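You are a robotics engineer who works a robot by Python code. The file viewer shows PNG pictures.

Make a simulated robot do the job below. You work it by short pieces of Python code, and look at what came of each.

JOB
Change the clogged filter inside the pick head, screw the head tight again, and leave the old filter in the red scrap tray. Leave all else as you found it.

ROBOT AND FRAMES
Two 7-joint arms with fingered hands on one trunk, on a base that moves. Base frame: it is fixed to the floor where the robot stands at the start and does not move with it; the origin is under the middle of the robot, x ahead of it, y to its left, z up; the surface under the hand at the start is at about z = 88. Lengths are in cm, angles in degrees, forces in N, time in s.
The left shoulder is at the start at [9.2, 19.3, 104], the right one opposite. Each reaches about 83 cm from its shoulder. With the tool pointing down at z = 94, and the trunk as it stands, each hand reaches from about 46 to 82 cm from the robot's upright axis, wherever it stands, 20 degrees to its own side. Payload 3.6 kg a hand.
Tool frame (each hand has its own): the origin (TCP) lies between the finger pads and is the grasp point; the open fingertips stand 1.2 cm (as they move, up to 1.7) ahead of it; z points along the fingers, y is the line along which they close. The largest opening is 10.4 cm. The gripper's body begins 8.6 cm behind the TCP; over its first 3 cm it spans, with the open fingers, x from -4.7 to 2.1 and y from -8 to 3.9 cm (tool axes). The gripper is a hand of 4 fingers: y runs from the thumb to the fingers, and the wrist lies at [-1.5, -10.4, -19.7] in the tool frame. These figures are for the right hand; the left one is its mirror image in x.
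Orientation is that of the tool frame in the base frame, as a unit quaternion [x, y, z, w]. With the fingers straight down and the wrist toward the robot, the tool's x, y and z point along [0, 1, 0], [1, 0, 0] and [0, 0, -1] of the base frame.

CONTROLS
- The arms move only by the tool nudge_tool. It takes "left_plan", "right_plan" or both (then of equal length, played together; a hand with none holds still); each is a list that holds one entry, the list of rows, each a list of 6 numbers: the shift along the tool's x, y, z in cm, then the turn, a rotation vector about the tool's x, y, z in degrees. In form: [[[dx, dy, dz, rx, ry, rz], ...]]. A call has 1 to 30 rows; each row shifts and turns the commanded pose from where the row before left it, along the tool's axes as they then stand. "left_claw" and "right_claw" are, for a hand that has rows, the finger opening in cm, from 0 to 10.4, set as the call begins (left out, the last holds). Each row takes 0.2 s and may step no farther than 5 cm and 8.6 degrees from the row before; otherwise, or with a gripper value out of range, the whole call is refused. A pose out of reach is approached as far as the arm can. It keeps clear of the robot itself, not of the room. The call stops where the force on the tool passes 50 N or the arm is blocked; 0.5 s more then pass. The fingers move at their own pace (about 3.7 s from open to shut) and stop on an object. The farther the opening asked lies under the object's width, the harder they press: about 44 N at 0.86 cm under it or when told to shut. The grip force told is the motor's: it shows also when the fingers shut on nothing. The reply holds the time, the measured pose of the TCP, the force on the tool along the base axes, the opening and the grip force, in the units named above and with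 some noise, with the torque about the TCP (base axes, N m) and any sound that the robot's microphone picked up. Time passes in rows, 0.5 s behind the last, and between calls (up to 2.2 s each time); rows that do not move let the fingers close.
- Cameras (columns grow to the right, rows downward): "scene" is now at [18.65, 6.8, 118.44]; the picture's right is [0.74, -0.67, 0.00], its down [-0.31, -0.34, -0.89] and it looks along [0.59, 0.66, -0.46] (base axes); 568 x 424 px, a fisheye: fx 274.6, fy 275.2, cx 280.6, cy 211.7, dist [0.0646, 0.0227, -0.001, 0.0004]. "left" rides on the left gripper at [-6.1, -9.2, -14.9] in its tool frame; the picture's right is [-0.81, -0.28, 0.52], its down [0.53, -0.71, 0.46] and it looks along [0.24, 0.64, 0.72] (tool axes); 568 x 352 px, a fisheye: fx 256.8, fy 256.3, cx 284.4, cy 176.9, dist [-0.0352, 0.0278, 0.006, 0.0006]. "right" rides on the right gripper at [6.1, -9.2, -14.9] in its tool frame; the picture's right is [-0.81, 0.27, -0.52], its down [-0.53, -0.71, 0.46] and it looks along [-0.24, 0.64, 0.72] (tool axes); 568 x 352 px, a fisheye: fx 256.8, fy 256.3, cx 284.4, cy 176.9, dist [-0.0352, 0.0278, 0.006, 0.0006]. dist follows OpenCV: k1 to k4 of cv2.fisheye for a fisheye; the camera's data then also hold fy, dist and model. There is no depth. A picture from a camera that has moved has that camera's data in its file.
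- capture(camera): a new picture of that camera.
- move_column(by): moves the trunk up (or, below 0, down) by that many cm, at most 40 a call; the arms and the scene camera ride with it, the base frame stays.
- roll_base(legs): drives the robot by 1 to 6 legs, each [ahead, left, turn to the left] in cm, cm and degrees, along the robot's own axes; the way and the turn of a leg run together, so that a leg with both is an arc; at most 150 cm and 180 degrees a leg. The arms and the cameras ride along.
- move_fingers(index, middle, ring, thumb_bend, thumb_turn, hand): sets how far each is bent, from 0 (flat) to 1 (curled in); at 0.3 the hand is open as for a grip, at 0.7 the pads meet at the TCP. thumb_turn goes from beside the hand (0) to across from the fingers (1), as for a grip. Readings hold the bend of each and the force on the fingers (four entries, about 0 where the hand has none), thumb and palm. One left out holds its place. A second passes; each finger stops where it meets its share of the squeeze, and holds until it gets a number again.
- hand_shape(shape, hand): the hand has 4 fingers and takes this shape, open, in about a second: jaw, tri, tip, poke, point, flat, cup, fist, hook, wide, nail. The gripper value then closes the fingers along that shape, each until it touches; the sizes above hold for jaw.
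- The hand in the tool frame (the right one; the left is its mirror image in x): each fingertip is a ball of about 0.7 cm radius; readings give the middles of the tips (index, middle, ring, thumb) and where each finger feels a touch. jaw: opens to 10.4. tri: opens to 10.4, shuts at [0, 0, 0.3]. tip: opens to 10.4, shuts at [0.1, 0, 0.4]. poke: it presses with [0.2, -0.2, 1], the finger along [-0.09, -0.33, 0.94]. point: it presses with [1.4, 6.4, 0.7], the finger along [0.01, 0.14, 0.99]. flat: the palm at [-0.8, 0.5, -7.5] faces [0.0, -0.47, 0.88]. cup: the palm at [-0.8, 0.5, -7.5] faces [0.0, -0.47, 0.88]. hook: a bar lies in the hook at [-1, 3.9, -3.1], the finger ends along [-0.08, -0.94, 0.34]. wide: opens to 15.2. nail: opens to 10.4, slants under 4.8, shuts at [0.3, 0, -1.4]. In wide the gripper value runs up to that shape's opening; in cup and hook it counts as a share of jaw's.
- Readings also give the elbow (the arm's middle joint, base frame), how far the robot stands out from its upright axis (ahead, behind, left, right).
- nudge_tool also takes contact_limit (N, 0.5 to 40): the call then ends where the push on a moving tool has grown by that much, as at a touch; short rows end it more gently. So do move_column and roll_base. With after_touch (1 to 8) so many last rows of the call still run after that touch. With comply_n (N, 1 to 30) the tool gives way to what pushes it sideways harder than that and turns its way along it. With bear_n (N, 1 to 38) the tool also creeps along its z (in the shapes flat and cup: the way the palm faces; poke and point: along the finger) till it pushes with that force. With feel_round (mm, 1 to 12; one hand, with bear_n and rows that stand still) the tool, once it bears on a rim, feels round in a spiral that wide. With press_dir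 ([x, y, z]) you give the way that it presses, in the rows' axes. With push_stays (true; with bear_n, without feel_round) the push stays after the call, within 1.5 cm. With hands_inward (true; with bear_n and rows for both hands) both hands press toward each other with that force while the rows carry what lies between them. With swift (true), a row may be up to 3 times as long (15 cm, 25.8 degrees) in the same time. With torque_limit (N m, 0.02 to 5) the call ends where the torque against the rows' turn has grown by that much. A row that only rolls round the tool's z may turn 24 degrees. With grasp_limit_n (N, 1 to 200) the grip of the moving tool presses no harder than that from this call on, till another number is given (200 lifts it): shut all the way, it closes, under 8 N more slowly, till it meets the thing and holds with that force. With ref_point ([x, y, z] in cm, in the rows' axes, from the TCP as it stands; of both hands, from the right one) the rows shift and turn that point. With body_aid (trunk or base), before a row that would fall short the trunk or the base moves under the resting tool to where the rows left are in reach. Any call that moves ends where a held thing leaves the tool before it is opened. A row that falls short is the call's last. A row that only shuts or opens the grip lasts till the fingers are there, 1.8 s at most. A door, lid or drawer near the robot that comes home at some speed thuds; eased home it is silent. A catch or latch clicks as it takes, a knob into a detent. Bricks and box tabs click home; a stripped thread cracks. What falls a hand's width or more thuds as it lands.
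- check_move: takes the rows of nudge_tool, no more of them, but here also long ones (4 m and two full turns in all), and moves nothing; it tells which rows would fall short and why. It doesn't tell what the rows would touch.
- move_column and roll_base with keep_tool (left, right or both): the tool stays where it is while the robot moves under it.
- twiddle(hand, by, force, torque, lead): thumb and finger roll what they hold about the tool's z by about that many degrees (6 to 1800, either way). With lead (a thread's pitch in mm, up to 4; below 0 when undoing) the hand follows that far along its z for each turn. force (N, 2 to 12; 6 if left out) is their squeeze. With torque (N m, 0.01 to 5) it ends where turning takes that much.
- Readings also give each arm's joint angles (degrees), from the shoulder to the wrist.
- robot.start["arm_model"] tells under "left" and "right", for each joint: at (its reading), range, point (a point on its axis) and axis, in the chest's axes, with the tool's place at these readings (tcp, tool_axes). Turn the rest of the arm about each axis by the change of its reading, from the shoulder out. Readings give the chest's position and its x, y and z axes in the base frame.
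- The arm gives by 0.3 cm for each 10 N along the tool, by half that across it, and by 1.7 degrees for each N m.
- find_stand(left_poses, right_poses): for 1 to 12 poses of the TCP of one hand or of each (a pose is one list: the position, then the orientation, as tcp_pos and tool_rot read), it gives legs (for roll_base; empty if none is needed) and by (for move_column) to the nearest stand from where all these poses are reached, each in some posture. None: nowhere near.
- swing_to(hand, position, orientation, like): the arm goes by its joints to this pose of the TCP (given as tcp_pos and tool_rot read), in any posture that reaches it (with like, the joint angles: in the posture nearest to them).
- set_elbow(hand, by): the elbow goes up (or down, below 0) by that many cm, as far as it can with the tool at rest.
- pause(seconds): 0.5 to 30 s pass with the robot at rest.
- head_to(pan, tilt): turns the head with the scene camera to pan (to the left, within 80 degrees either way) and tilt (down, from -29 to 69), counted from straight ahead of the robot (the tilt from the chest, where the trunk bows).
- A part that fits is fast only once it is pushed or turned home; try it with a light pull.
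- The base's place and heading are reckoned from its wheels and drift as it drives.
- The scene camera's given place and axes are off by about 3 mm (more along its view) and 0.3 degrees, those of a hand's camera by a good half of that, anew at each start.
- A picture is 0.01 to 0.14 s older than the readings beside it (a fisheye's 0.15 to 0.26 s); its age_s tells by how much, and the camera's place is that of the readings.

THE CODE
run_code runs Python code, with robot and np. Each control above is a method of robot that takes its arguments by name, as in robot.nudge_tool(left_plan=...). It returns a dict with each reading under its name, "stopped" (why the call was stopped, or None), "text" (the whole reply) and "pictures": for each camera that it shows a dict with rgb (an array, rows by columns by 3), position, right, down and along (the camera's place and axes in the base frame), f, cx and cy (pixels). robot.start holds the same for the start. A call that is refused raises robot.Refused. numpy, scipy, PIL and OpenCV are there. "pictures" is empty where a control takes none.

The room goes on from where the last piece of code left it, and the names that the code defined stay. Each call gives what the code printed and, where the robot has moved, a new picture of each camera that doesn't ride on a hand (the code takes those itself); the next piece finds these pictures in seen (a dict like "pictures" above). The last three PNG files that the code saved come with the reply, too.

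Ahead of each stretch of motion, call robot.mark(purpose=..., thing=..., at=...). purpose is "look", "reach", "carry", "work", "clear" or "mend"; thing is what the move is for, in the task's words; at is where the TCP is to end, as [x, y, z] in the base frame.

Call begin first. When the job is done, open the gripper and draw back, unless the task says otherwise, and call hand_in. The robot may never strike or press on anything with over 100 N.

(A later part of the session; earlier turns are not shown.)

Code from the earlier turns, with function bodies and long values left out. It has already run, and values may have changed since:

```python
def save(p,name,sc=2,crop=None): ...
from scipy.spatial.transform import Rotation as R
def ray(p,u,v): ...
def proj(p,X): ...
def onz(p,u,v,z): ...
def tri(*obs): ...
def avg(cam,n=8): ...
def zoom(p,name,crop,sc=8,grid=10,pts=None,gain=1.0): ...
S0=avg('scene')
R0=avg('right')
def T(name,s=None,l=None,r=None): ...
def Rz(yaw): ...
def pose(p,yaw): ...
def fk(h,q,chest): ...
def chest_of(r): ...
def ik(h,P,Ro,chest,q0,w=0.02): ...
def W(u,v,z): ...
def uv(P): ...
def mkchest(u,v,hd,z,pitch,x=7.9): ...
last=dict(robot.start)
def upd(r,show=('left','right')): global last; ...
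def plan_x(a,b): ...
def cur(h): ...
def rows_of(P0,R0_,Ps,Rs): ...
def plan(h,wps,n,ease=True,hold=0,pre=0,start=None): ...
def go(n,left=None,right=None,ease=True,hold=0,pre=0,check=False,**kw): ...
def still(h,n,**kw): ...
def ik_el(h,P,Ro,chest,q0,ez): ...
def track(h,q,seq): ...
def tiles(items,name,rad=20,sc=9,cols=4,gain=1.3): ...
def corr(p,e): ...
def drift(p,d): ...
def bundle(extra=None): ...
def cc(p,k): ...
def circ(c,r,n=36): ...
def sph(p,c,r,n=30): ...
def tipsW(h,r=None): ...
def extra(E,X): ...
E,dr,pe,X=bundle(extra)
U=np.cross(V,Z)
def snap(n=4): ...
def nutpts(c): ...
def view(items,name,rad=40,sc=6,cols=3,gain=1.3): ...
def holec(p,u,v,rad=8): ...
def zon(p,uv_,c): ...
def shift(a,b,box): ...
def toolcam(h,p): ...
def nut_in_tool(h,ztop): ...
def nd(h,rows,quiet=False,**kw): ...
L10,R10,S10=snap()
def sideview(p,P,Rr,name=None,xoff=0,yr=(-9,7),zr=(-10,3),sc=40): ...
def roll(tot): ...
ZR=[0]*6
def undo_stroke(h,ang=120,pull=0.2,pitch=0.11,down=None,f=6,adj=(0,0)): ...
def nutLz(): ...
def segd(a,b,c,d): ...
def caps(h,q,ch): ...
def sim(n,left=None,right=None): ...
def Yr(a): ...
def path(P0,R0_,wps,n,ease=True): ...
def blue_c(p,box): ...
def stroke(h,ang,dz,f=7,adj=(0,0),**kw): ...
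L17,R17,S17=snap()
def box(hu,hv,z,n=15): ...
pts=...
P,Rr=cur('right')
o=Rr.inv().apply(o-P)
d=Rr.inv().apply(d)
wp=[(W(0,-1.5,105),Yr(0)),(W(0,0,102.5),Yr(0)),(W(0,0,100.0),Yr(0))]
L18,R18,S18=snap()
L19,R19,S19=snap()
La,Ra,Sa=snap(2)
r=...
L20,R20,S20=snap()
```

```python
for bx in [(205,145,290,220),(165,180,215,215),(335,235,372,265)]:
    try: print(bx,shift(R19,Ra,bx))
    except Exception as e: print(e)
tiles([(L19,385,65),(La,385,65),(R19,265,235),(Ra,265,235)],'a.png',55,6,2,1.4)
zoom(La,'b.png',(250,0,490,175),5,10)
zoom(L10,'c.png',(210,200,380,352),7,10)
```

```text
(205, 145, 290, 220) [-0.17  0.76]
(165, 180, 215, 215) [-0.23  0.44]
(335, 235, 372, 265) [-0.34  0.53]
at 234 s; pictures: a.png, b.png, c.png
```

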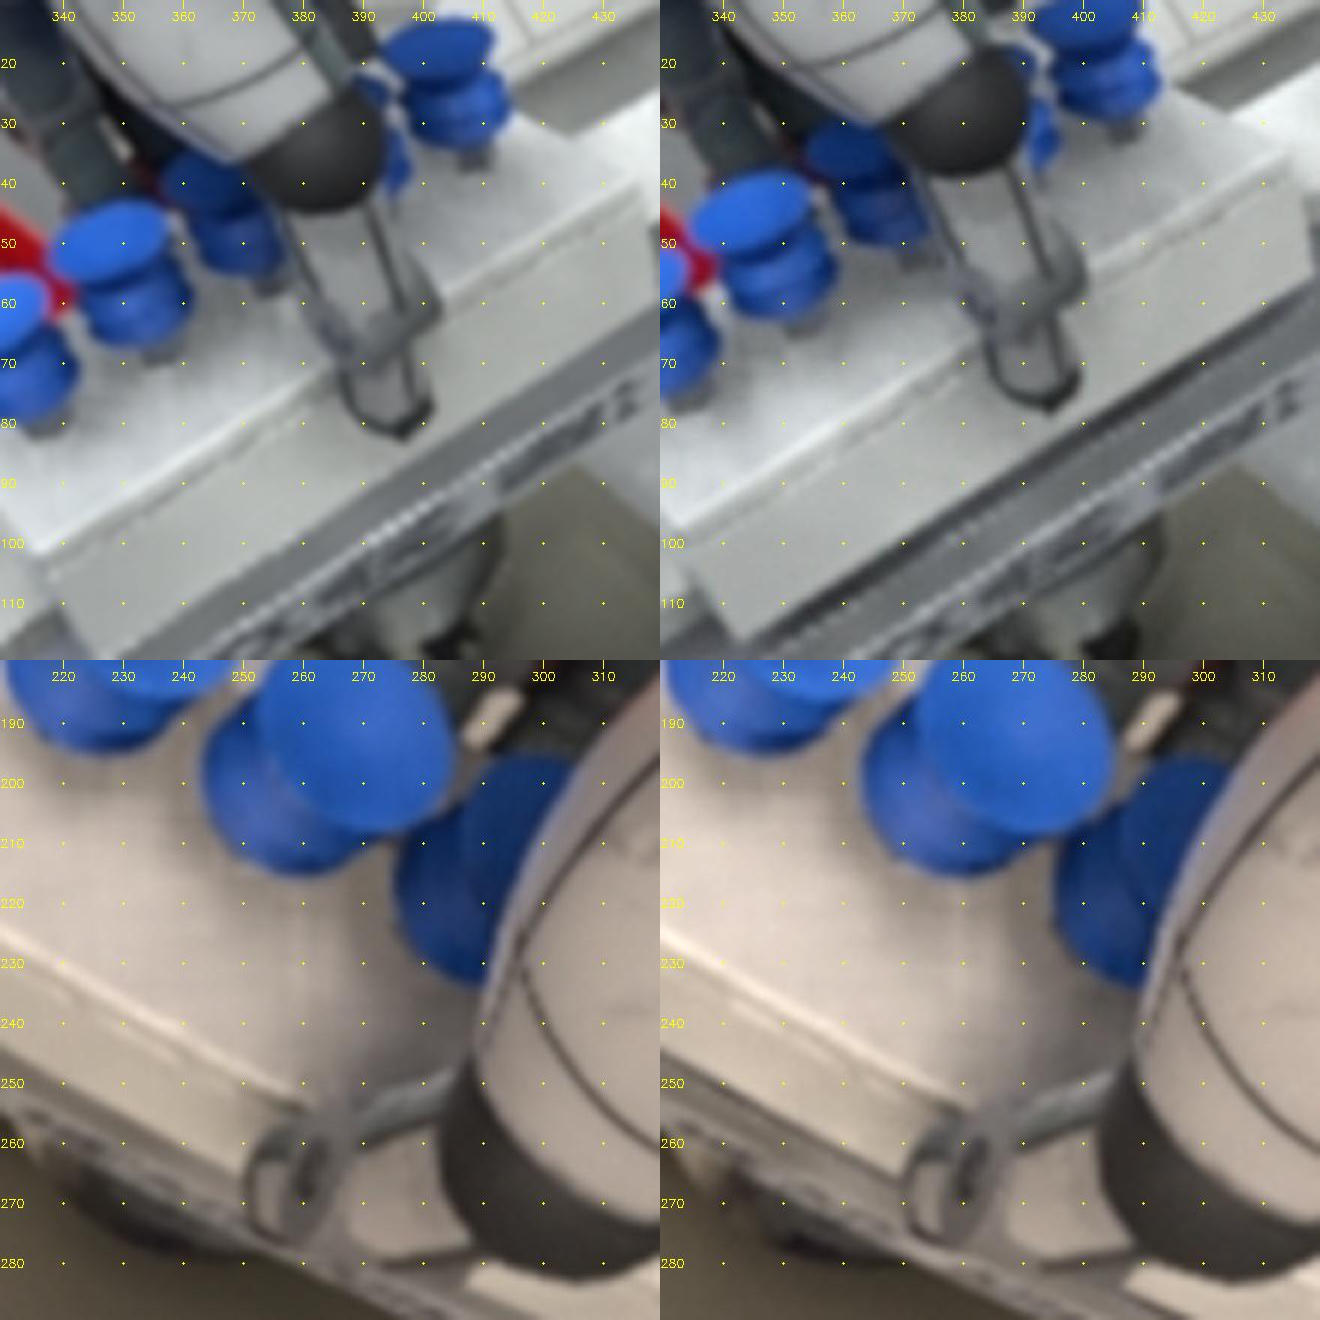

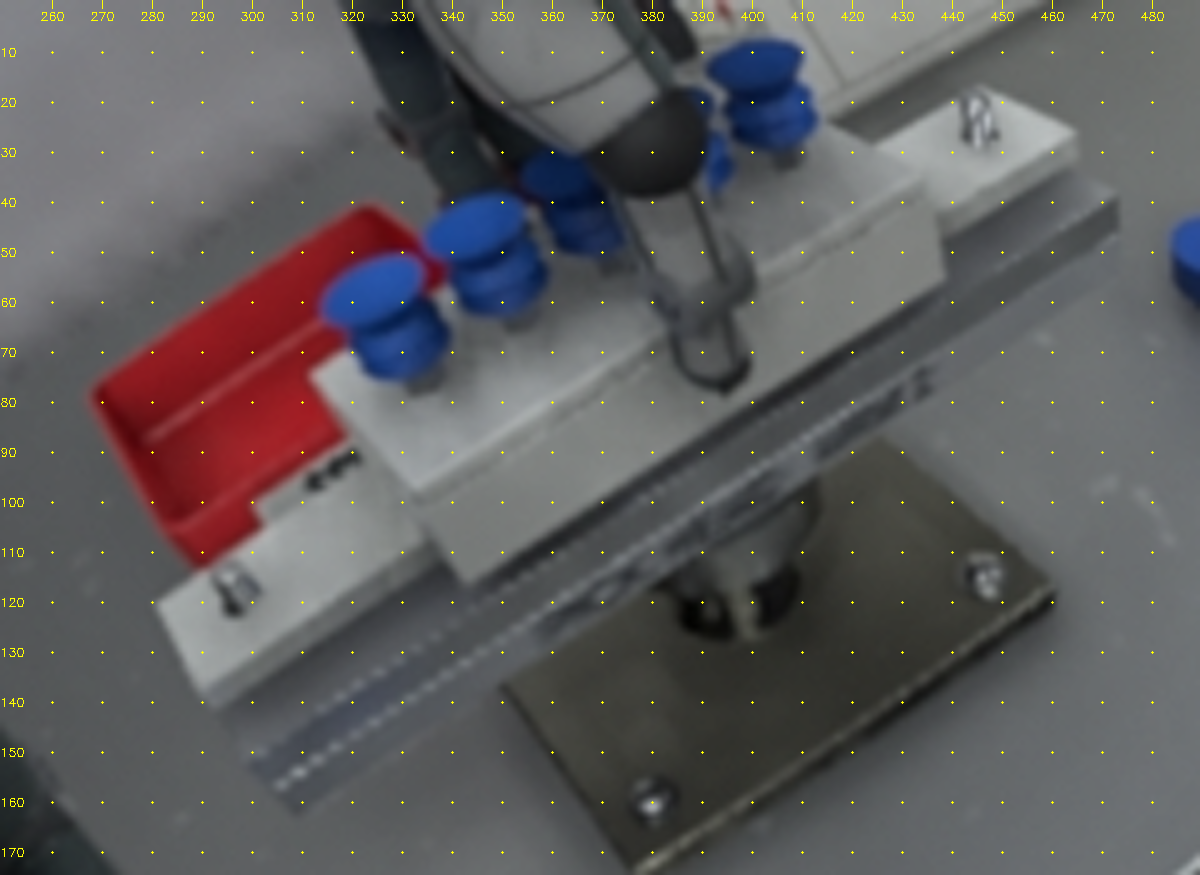

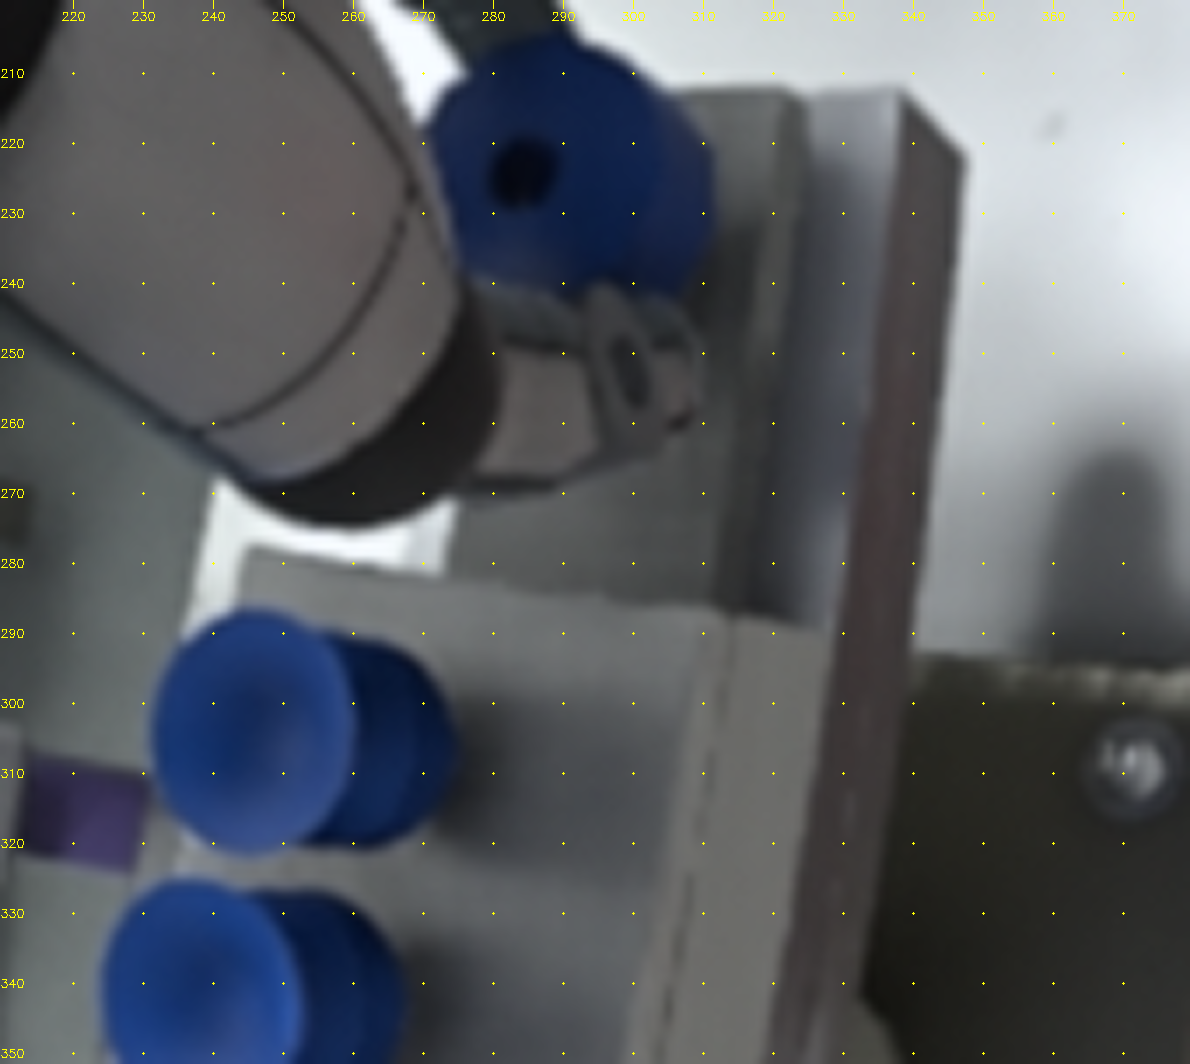

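```python
robot.mark(purpose='mend',thing='cover of the pick head (grip anew, deeper)',at=list(W(0,0.4,98.0)))
go(3,right=[(W(0.05,0.4,104),Yr(0))],right_claw=7)
upd(robot.hand_shape(shape='jaw',hand='right'),['right'])
r=go(8,right=[(W(0.08,0.4,98.0),Yr(0))],right_claw=6.8,contact_limit=5)
L21,R21,S21=snap()
zoom(L21,'a.png',(250,0,490,175),5,10)
zoom(R21,'b.png',(100,110,400,340),4,10,pts=pts)
```

```text
t 234.7 stopped: None
   right joints allow a turn about the tool's z of : [40.0, -60.0]
   stops so far : 2
  right pos [ 47.11  42.25 103.82] uv [  0.2    0.36 103.82] rot [-0.14  0.18 12.82] F [0.4, 0.5, 0.1] T [0.01, 0.0, -0.06] open 7.08 grip 0.0
     ff [0.0, 0.0, 0.0, 0.0, 0.1, 0.0] tips [[0.91, 4.21, 0.47], [-0.86, 4.22, 0.44], [-2.53, -0.71, -5.49], [0.03, -4.28, 0.31]] q [119.9, -5.5, -90.8, 78.1, -121.2, 85.4, -96.1] elbow [-17.16 -29.48 123.42]
t 235.6 stopped: None
   stops so far : 2
  right pos [ 47.11  42.27 103.81] uv [  0.21   0.38 103.81] rot [-0.14  0.18 12.82] F [0.2, -0.1, 0.3] T [-0.03, -0.01, -0.02] open 9.53 grip 0.0
     ff [0.1, 0.1, 0.0, 0.1, 0.0, 0.0] tips [[0.59, 5.82, 0.31], [-1.08, 5.78, 0.43], [-2.93, 5.41, 0.12], [-0.02, -5.76, 0.17]] q [119.9, -5.5, -90.8, 78.1, -121.2, 85.3, -96.1] elbow [-17.16 -29.48 123.42]
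t 238.5 stopped: None
   right joints allow a turn about the tool's z of : [40.0, -60.0]
   stops so far : 2
  right pos [46.66 42.1  98.23] uv [-0.27  0.31 98.23] rot [ 0.38 -0.29 12.75] F [0.3, -1.2, -0.5] T [0.0, 0.02, 0.0] open 6.67 grip 0.0
     ff [0.0, 0.0, 0.0, 0.0, 0.0, 0.0] tips [[0.55, 4.02, 0.41], [-1.12, 4.17, 0.43], [-2.77, 4.19, -0.05], [-0.04, -4.14, 0.3]] q [113.4, -5.1, -93.7, 79.4, -127.9, 82.7, -92.8] elbow [-16.71 -29.47 119.82]
at 239 s; pictures: scene, a.png, b.png
```

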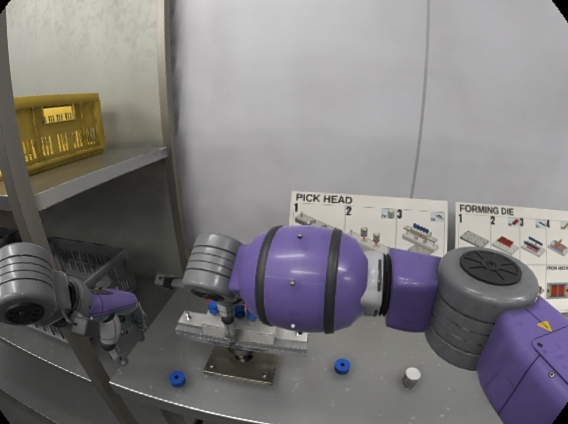

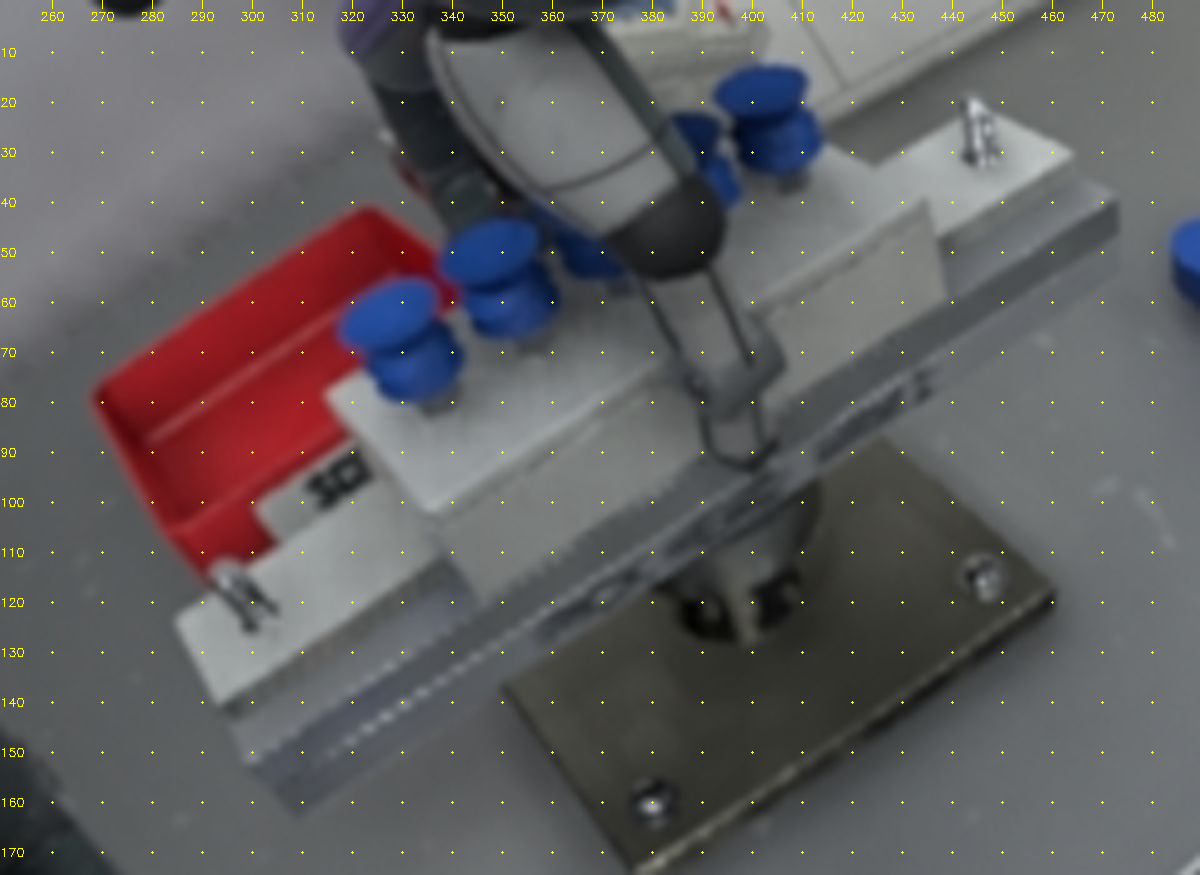

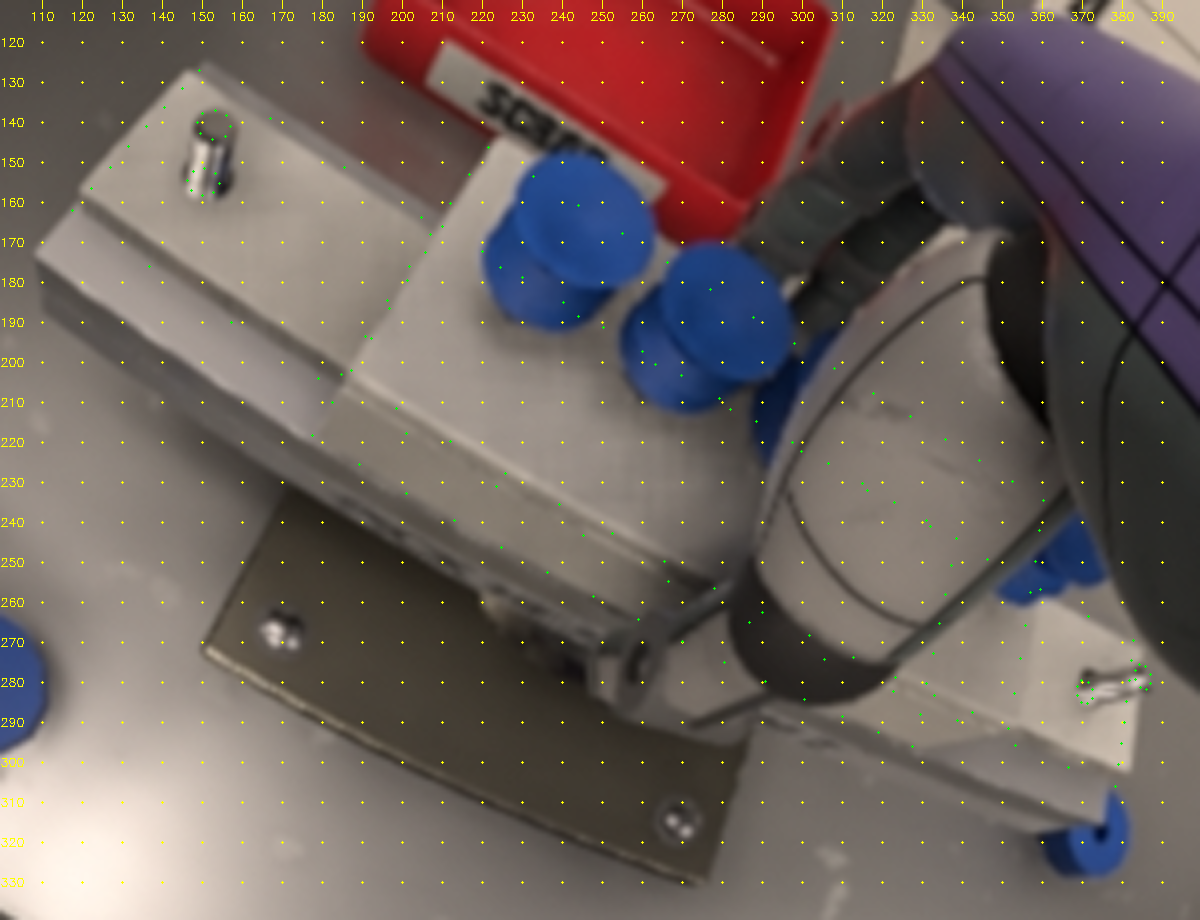

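```python
def tcp_cam(h):
    p=robot.capture(camera=h)['pictures'][h];s=1 if h=='right' else -1
    At=np.array([[-0.8104,0.2738*s,-0.518*s],[-0.5323*s,-0.7137,0.4552],[-0.245*s,0.6446,0.7241]]);Aw=np.array([p['right'],p['down'],p['along']])
    Rr=R.align_vectors(Aw,At)[0];return p['position']-Rr.apply([6.12*s,-9.2,-14.88]),Rr
def sync(h):
    P,Rr=tcp_cam(h);last[h+'_tcp_pos']=list(P);last[h+'_tool_rot']=list(Rr.as_quat());print('sync',h,uv(P),(Rr*Yr(0).inv()).as_euler('xyz',degrees=True));return P,Rr
P,Rr=sync('right')
d=Rr.inv().apply(W(0.05,0.4,98.05)-P);print(d)
r=nd('right',[list(d)+[0,0,0]]+[ZR]*7,claw=4.0,grasp_limit_n=20)
print(r['right_fingertips'],r['right_wrist_torque'])
```

```text
sync right [-0.05  0.43 98.42] [ 0.52 -0.15  0.11]
[-0.04  0.1   0.37]
240.2 None [-0.18  0.42 97.85] [0.48 0.05 0.17] F [-1.7, 0.6, 0.5] Tz 0.11 op 4.76 g 19.9 [10.3, 5.0, 2.7, 0.0, 19.5, 0.0] {'right_mean force': [-1.15, 0.33, 0.12], 'right_touch': [[0.5, 2.83, 0.38], [-1.14, 2.76, 0.42], [-2.8, 2.77, -0.06], [-0.02, -2.83, 0.26]]}
[[0.58, 3.23, 0.4], [-1.18, 3.34, 0.39], [-2.73, 3.32, -0.03], [0.0, -3.31, 0.33]] [0.03, 0.07, 0.11]
at 240 s; pictures: scene
```

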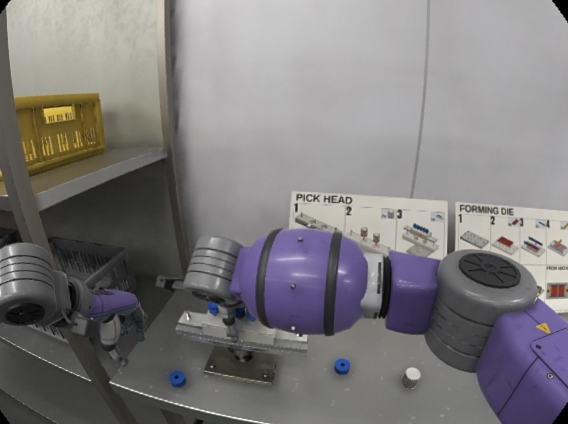

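```python
L22,R22,S22=snap();cov_grip=cur('right');cov_q=last['right_joint angles'];print(uv(tcp_cam('right')[0]))
robot.mark(purpose='carry',thing='cover of the pick head',at=list(W(0,0.4,103)))
r=nd('right',[[0,0,-.2,0,0,0]]*2+[[0,0,-.3,0,0,0]]*4,contact_limit=8)
La,Ra,Sa=snap(2)
def covshift(b,a=None):
    a=a or R22;print([shift(a,b,bx) for bx in [(222,142,290,210),(172,180,215,215),(115,120,150,165),(355,235,380,262)]])
covshift(Ra);print(r['right_wrist_torque'])
zoom(La,'a.png',(250,0,490,175),5,10)
zoom(Ra,'b.png',(100,110,400,340),4,10)
```

```text
[-0.07  0.61 98.11]
241.8 None [-0.01  0.35 99.36] [ 0.41 -0.04  0.1 ] F [-1.0, -0.2, -1.7] Tz 0.06 op 4.75 g 19.6 [10.4, 4.8, 2.9, 0.1, 19.3, 0.0] {'right_touch': [[0.59, 2.75, 0.42], [-1.11, 2.76, 0.48], [-2.72, 2.7, 0.03], [0.0, -2.91, 0.34]]}
[array([-1.19,  0.87]), array([-1.18,  1.53]), array([-0.42,  2.15]), array([0.12, 0.08])]
[-0.04, 0.0, 0.06]
at 242 s; pictures: scene, a.png, b.png
```

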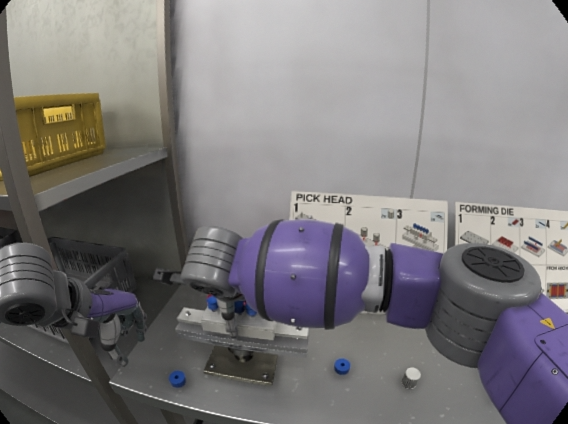

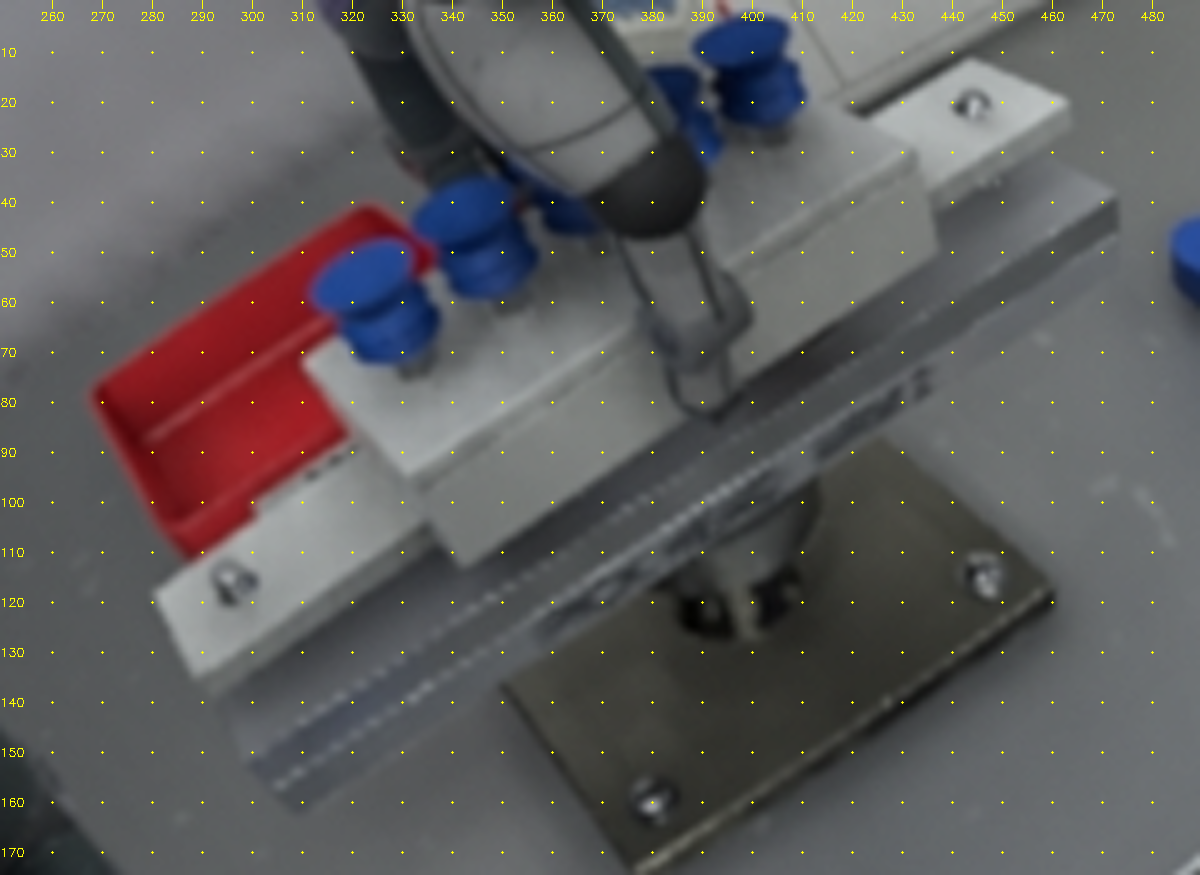

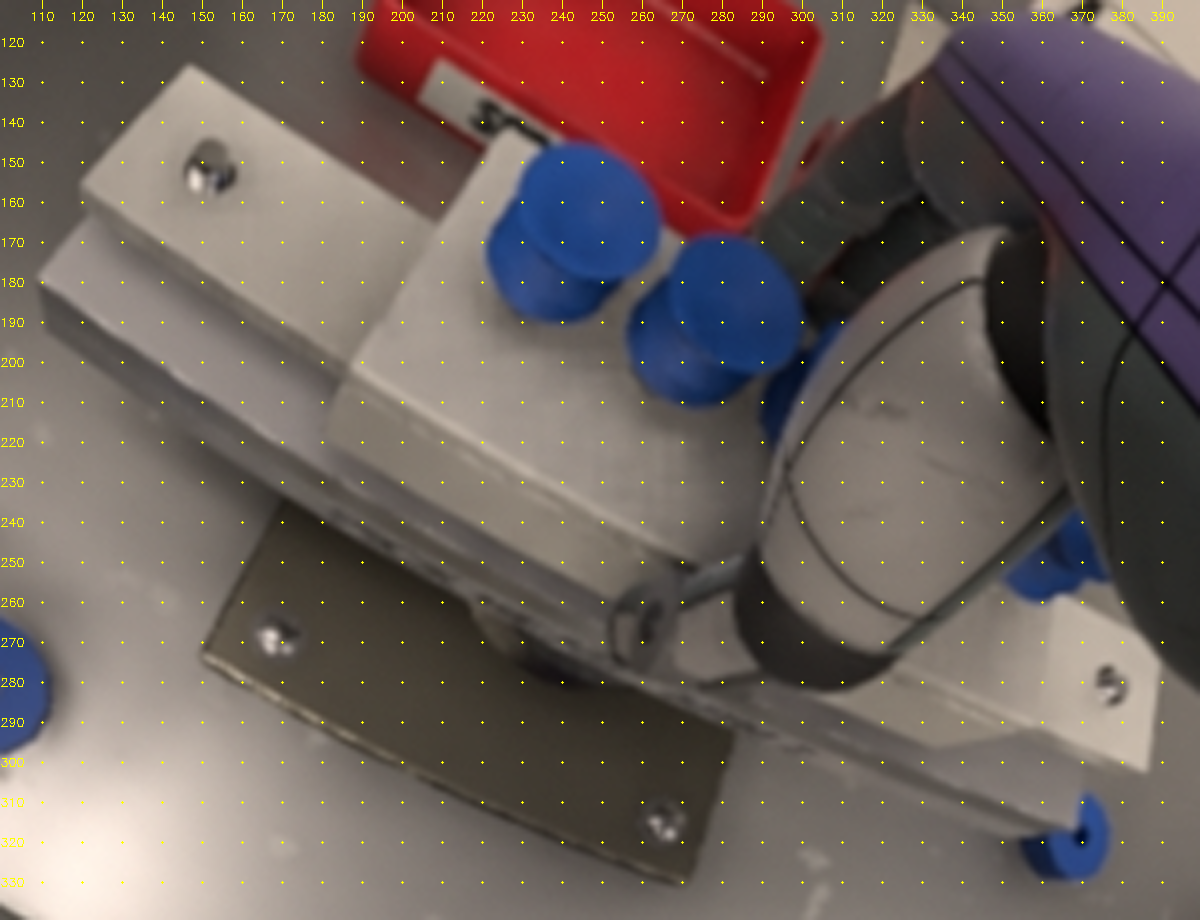

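```python
r=nd('right',[[0,-.05,-.3,0,0,0]]+[[0,0,-.3,0,0,0]]*5,contact_limit=6)
Lb,Rb,Sb=snap(2);covshift(Rb);print(r['right_wrist_torque']);cov_mid=cur('right')
if not r['stopped'] and np.linalg.norm(r['right_wrist_force'])<4:
    r=nd('right',[[0,0,-.5,0,0,0]]*4,contact_limit=6)
L23,R23,S23=snap();covshift(R23)
zoom(L23,'a.png',(250,0,490,175),5,10)
zoom(R23,'b.png',(100,110,400,340),4,10)
zoom(S23,'c.png',(165,260,320,365),7)
```

```text
243.4 None [ -0.1    0.43 101.26] [ 0.43 -0.2  -0.06] F [-0.5, 0.7, -2.6] Tz 0.02 op 4.76 g 19.8 [11.5, 4.9, 2.6, 0.0, 19.0, 0.0] {'right_touch': [[0.52, 2.77, 0.41], [-1.15, 2.71, 0.44], [-2.81, 2.76, 0.01], [0.0, -2.87, 0.31]]}
[array([-0.57,  0.03]), array([-1.48,  0.65]), array([0.59, 0.12]), array([-0.27,  0.84])]
[0.01, 0.04, 0.02]
244.7 None [ -0.05   0.39 103.09] [ 0.5  -0.11 -0.06] F [-0.6, 0.3, -0.5] Tz 0.03 op 4.76 g 20.2 [11.3, 5.2, 3.2, 0.0, 19.8, 0.0] {'right_touch': [[0.62, 2.81, 0.47], [-1.12, 2.78, 0.43], [-2.77, 2.71, -0.01], [-0.14, -2.8, 0.31]]}
[array([-0.59,  0.34]), array([-1.17,  0.7 ]), array([0.01, 0.84]), array([-0.03,  0.72])]
at 245 s; pictures: scene, a.png, b.png, c.png
```

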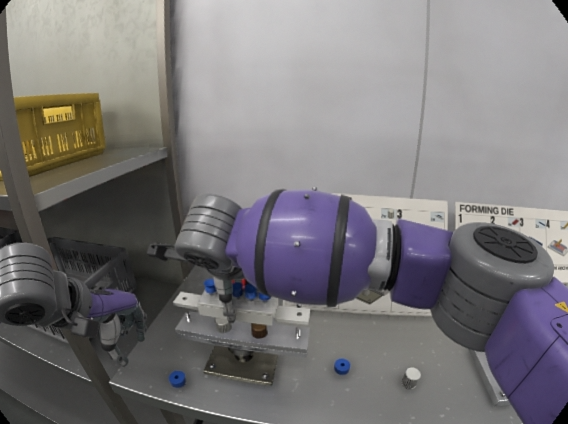

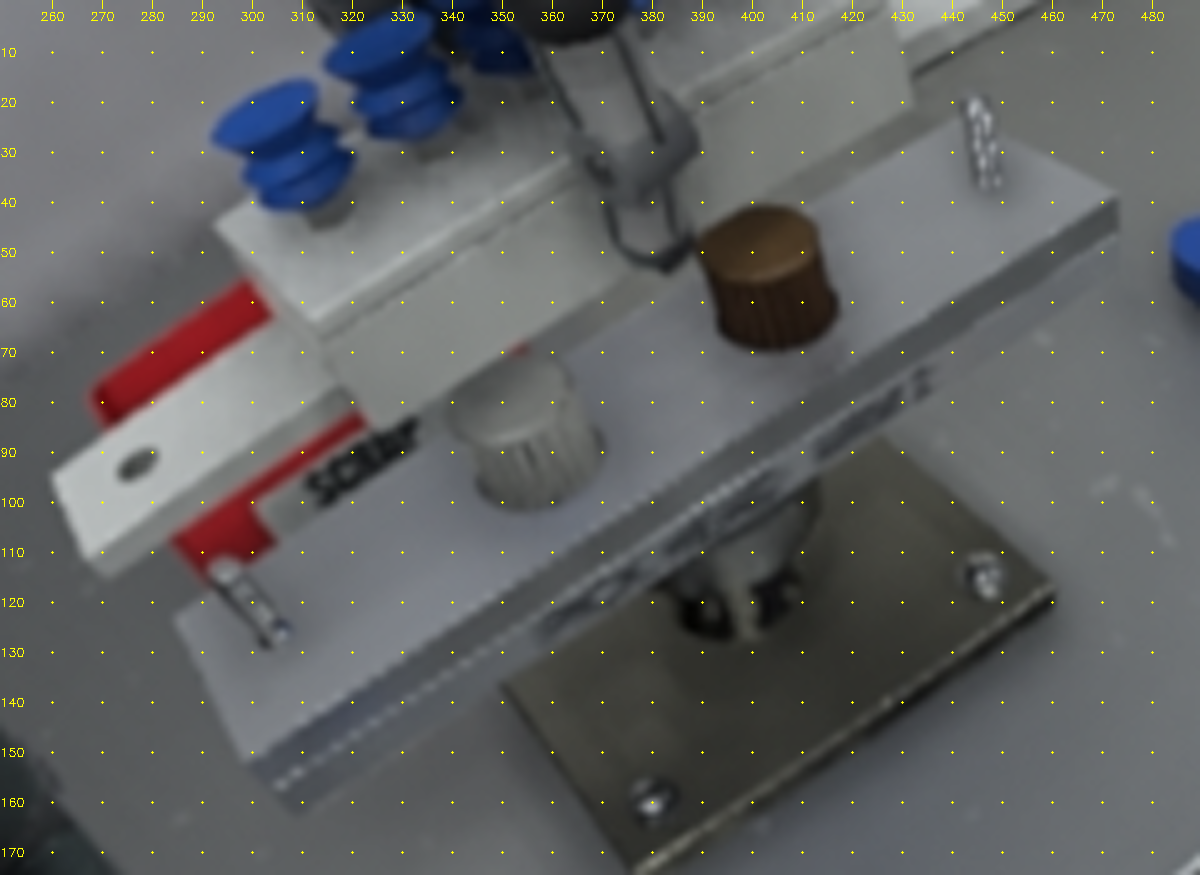

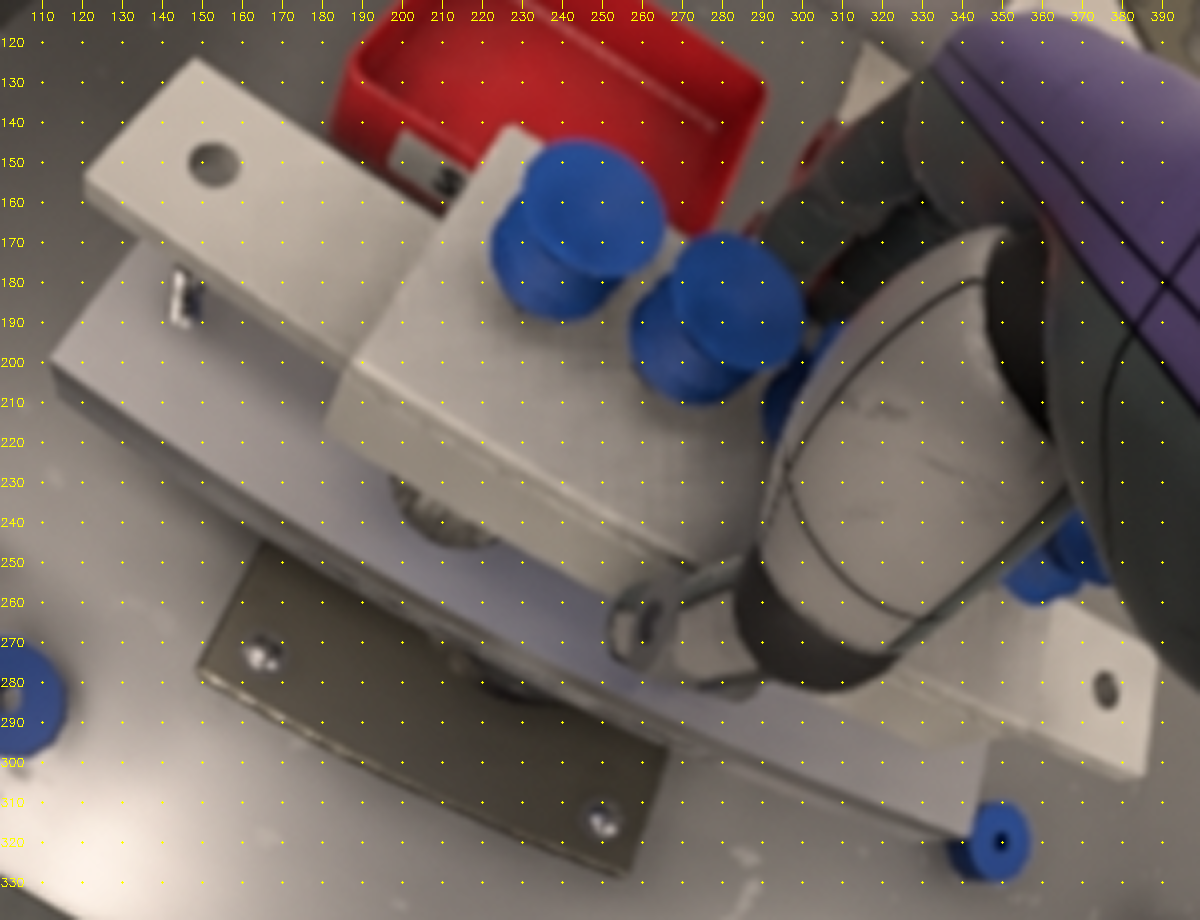

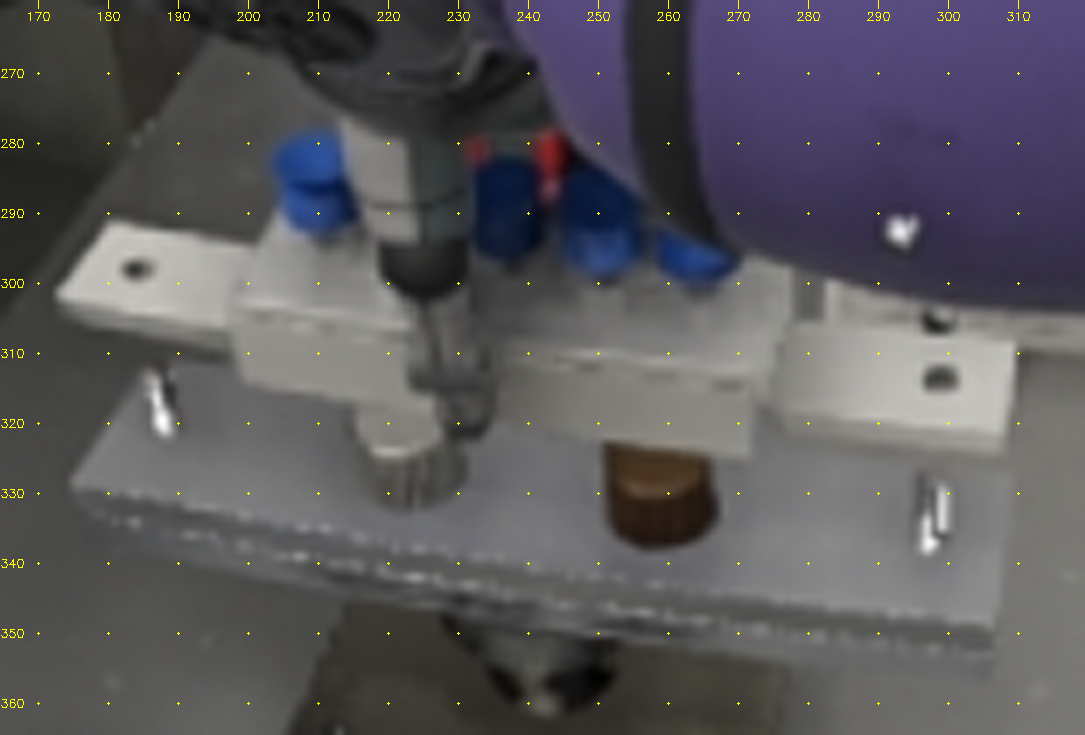

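```python
cov_up=cur('right')
fo=zon(L23,(401.5,48.3),W(0,-3.5,0));print(uv(fo))
def on_u0(p,u_,v_):
    o,d=ray(p,u_,v_);return o+d*(-uv(o)[0])/(d@U)
print(uv(on_u0(L23,401.5,48.3)),uv(on_u0(L23,351,78.5)),uv(on_u0(L23,294,113.3)),uv(on_u0(L23,444.5,18.8)),uv(X['fN']))
def filpts(c,r=1.35,hs=(0,2.1)): return np.vstack([circ(np.array(c)-[0,0,h],r) for h in hs])
view([(p,W(0,s*3.5,97.5),filpts(W(0,s*3.5,98.5))) for p in (L23,S23) for s in(1,-1)]+[(p,X['fN']-[0,0,1.5],filpts(X['fN'],hs=(0,3.2))) for p in (S23,R17,drift(cc(S0,'S'),dr),drift(cc(R0,'R'),dr))],'a.png',22,8,4)
wr=[(W(0,-6,105.5),Yr(0)),(W(-2,-55,107),Yr(-8))]
wl=[(W(-11,12,103),Yr(0)),(W(-2,-1,104),Yr(-10)),(W(0,-3.5,102),Yr(-10))]
sim(24,left=wl,right=wr);go(24,left=wl,right=wr,check=True);print(np.abs(plan('right',wr,24)[0]).max(0),last['left_joint angles'])
zoom(S17,'b.png',(400,250,568,424),5,10,pts=[W(u,v,88) for u in range(-10,20,5) for v in range(-70,-39,5)])
```

```text
[-0.06 -3.61 98.51]
[-0.   -3.65 98.46] [-0.    3.6  98.62] [ 0.   10.99 98.99] [  0.   -11.06  98.99] [ -3.19 -33.96  91.19]
left end q [ 129.   48. -105.  115.   62.  -64.   67.] max err 0.0 elbow [-23.94  24.88 125.53]
right end q [ 120.   79.  -85.  105. -107.   69. -144.] max err 0.0 elbow [-39.39 -64.66 121.76]
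post [7.9 8.2 8.5 9.  9.6 9.3 9.  8.7 8.5 8.2 7.8 7.4 7.  6.7 6.6 6.6 6.7 6.9 6.7 6.4 6.2 6.  5.9 5.8]
arms (np.float64(7.093593745998949), 'wrist', 'cam', 0)
every row is in reach
left fingertips at the last pose, as now bent (base frame): [[50.4, 38.6, 101.6], [47.2, 39.3, 106.8], [46.8, 40.9, 107.5], [45.0, 38.3, 101.7]]
right fingertips at the last pose, as now bent (base frame): [[60.4, -11.4, 106.9], [60.5, -13.0, 106.9], [60.7, -14.7, 107.3], [53.9, -12.6, 107.0]]
[3.17 0.12 0.69 0.06 0.13 0.52] [133.8, 94.0, -107.9, 138.7, 62.0, -66.8, 51.6]
at 245 s; pictures: scene, a.png, b.png
```

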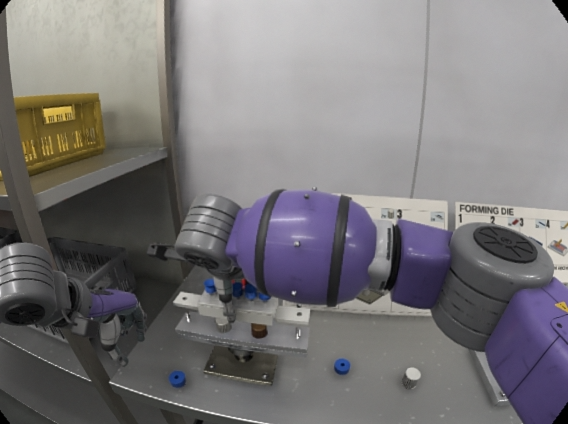

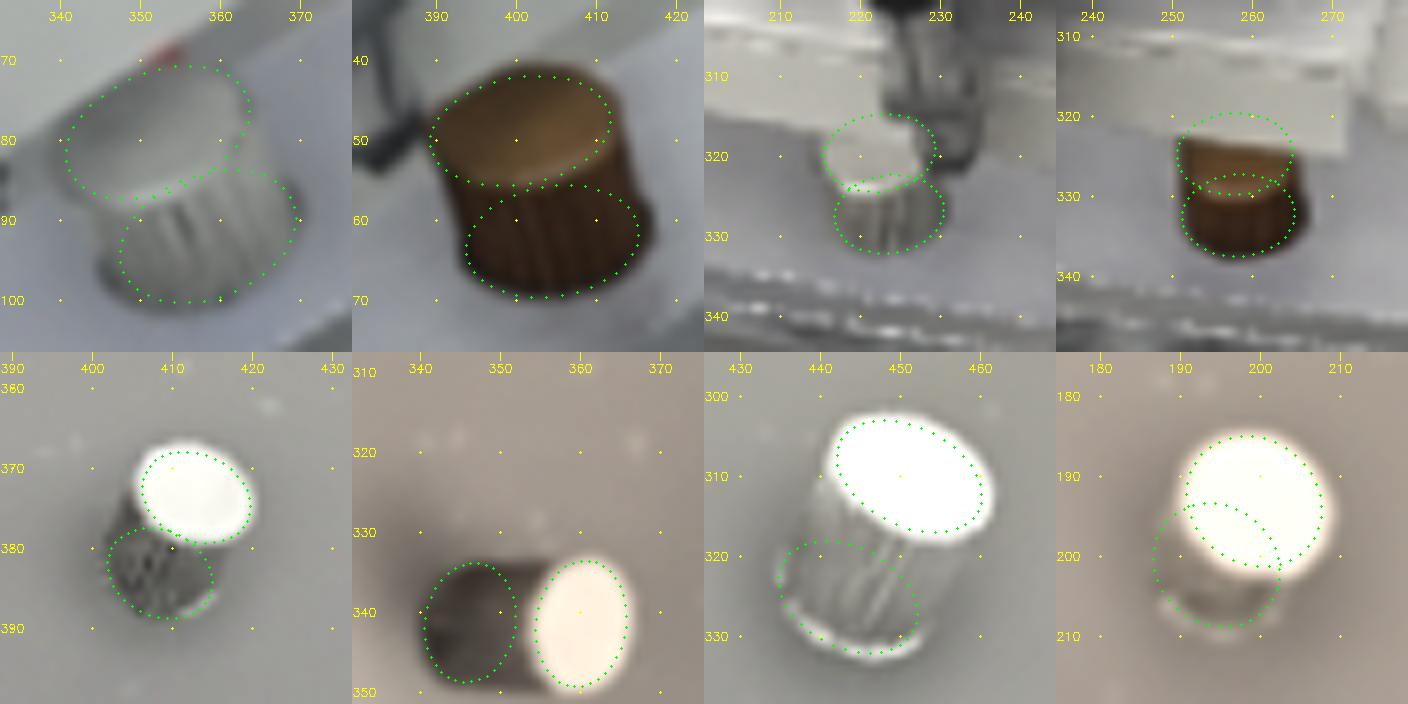

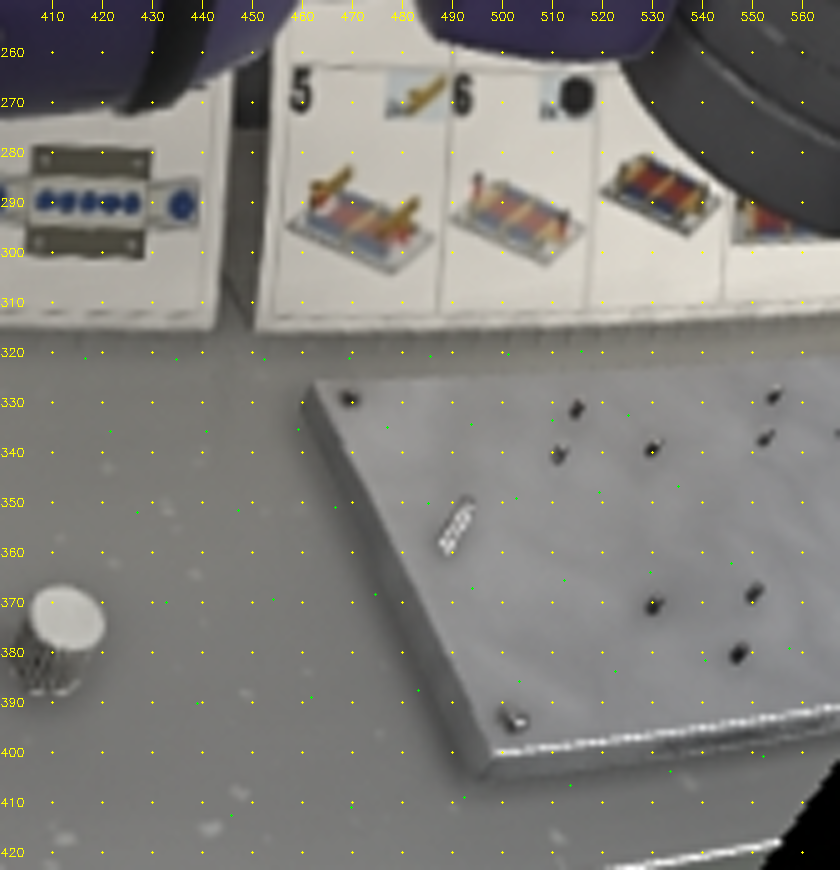

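```python
FO=W(0,-3.62,98.52)
robot.mark(purpose='reach',thing='clogged filter (cover held aside)',at=list(FO-[0,0,.45]))
upd(robot.hand_shape(shape='tri',hand='left'),[])
wl=[(W(-11,12,103),Yr(0)),(W(-2,-1,104),Yr(-10)),(W(0,-3.62,101.5),Yr(-10))]
r=go(26,left=wl,right=wr,left_claw=4.3)
L24,R24,S24=snap();covshift(R24)
def filpts(c,r=1.4,hs=(0,2.15)): return np.vstack([circ(np.array(c)-[0,0,h],r) for h in hs])
view([(p,FO-[0,0,1],np.vstack([filpts(FO),filpts(W(0,3.62,98.52))])) for p in (L24,S24)],'a.png',55,6,2)
save(R24,'b.png',2);save(L24,'c.png',2)
```

```text
t 245.6 stopped: None
   right_touch : [[0.56, 2.8, 0.45], [-1.17, 2.71, 0.35], [-2.88, 2.71, -0.01], [-0.09, -2.76, 0.34]]
   stops so far : 2
t 251.3 stopped: None
   right_touch : [[0.51, 2.76, 0.36], [-1.07, 2.82, 0.39], [-2.81, 2.71, 0.04], [-0.03, -2.8, 0.29]]
   left joints allow a turn about the tool's z of : [200.0, -150.0]
   right joints allow a turn about the tool's z of : [150.0, -20.0]
   stops so far : 2
  left pos [ 47.65  38.28 101.46] uv [ -0.15  -3.63 101.46] rot [-0.08 -0.08  2.75] F [-0.5, 0.9, 0.2] T [0.02, -0.01, -0.01] open 4.28 grip 0.1
     ff [0.0, 0.0, 0.1, 0.0, 0.0, 0.1] tips [[-0.89, 2.9, 0.43], [0.88, 2.93, 0.4], [2.55, -0.76, -5.58], [0.02, -2.89, 0.35]] q [128.2, 47.9, -105.7, 115.2, 61.6, -63.3, 67.7] elbow [-24.32  25.03 125.19]
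  right pos [ 57.22 -12.14 107.27] uv [ -2.   -54.92 107.27] rot [-0.48  0.18  4.94] F [-0.1, -0.5, -1.7] T [0.01, 0.0, 0.0] open 4.76 grip 19.6
     ff [11.2, 5.2, 3.1, 0.1, 19.6, 0.0] tips [[0.51, 3.18, 0.41], [-1.11, 3.17, 0.39], [-2.84, 3.2, -0.02], [-0.13, -3.33, 0.23]] q [117.6, 77.8, -81.8, 104.5, -107.6, 70.1, -144.8] elbow [-38.99 -64.56 121.65]
[array([-1.89,  2.  ]), array([-0.82,  0.93]), array([-1.65,  2.79]), array([0.03, 0.29])]
at 251 s; pictures: scene, a.png, b.png, c.png
```

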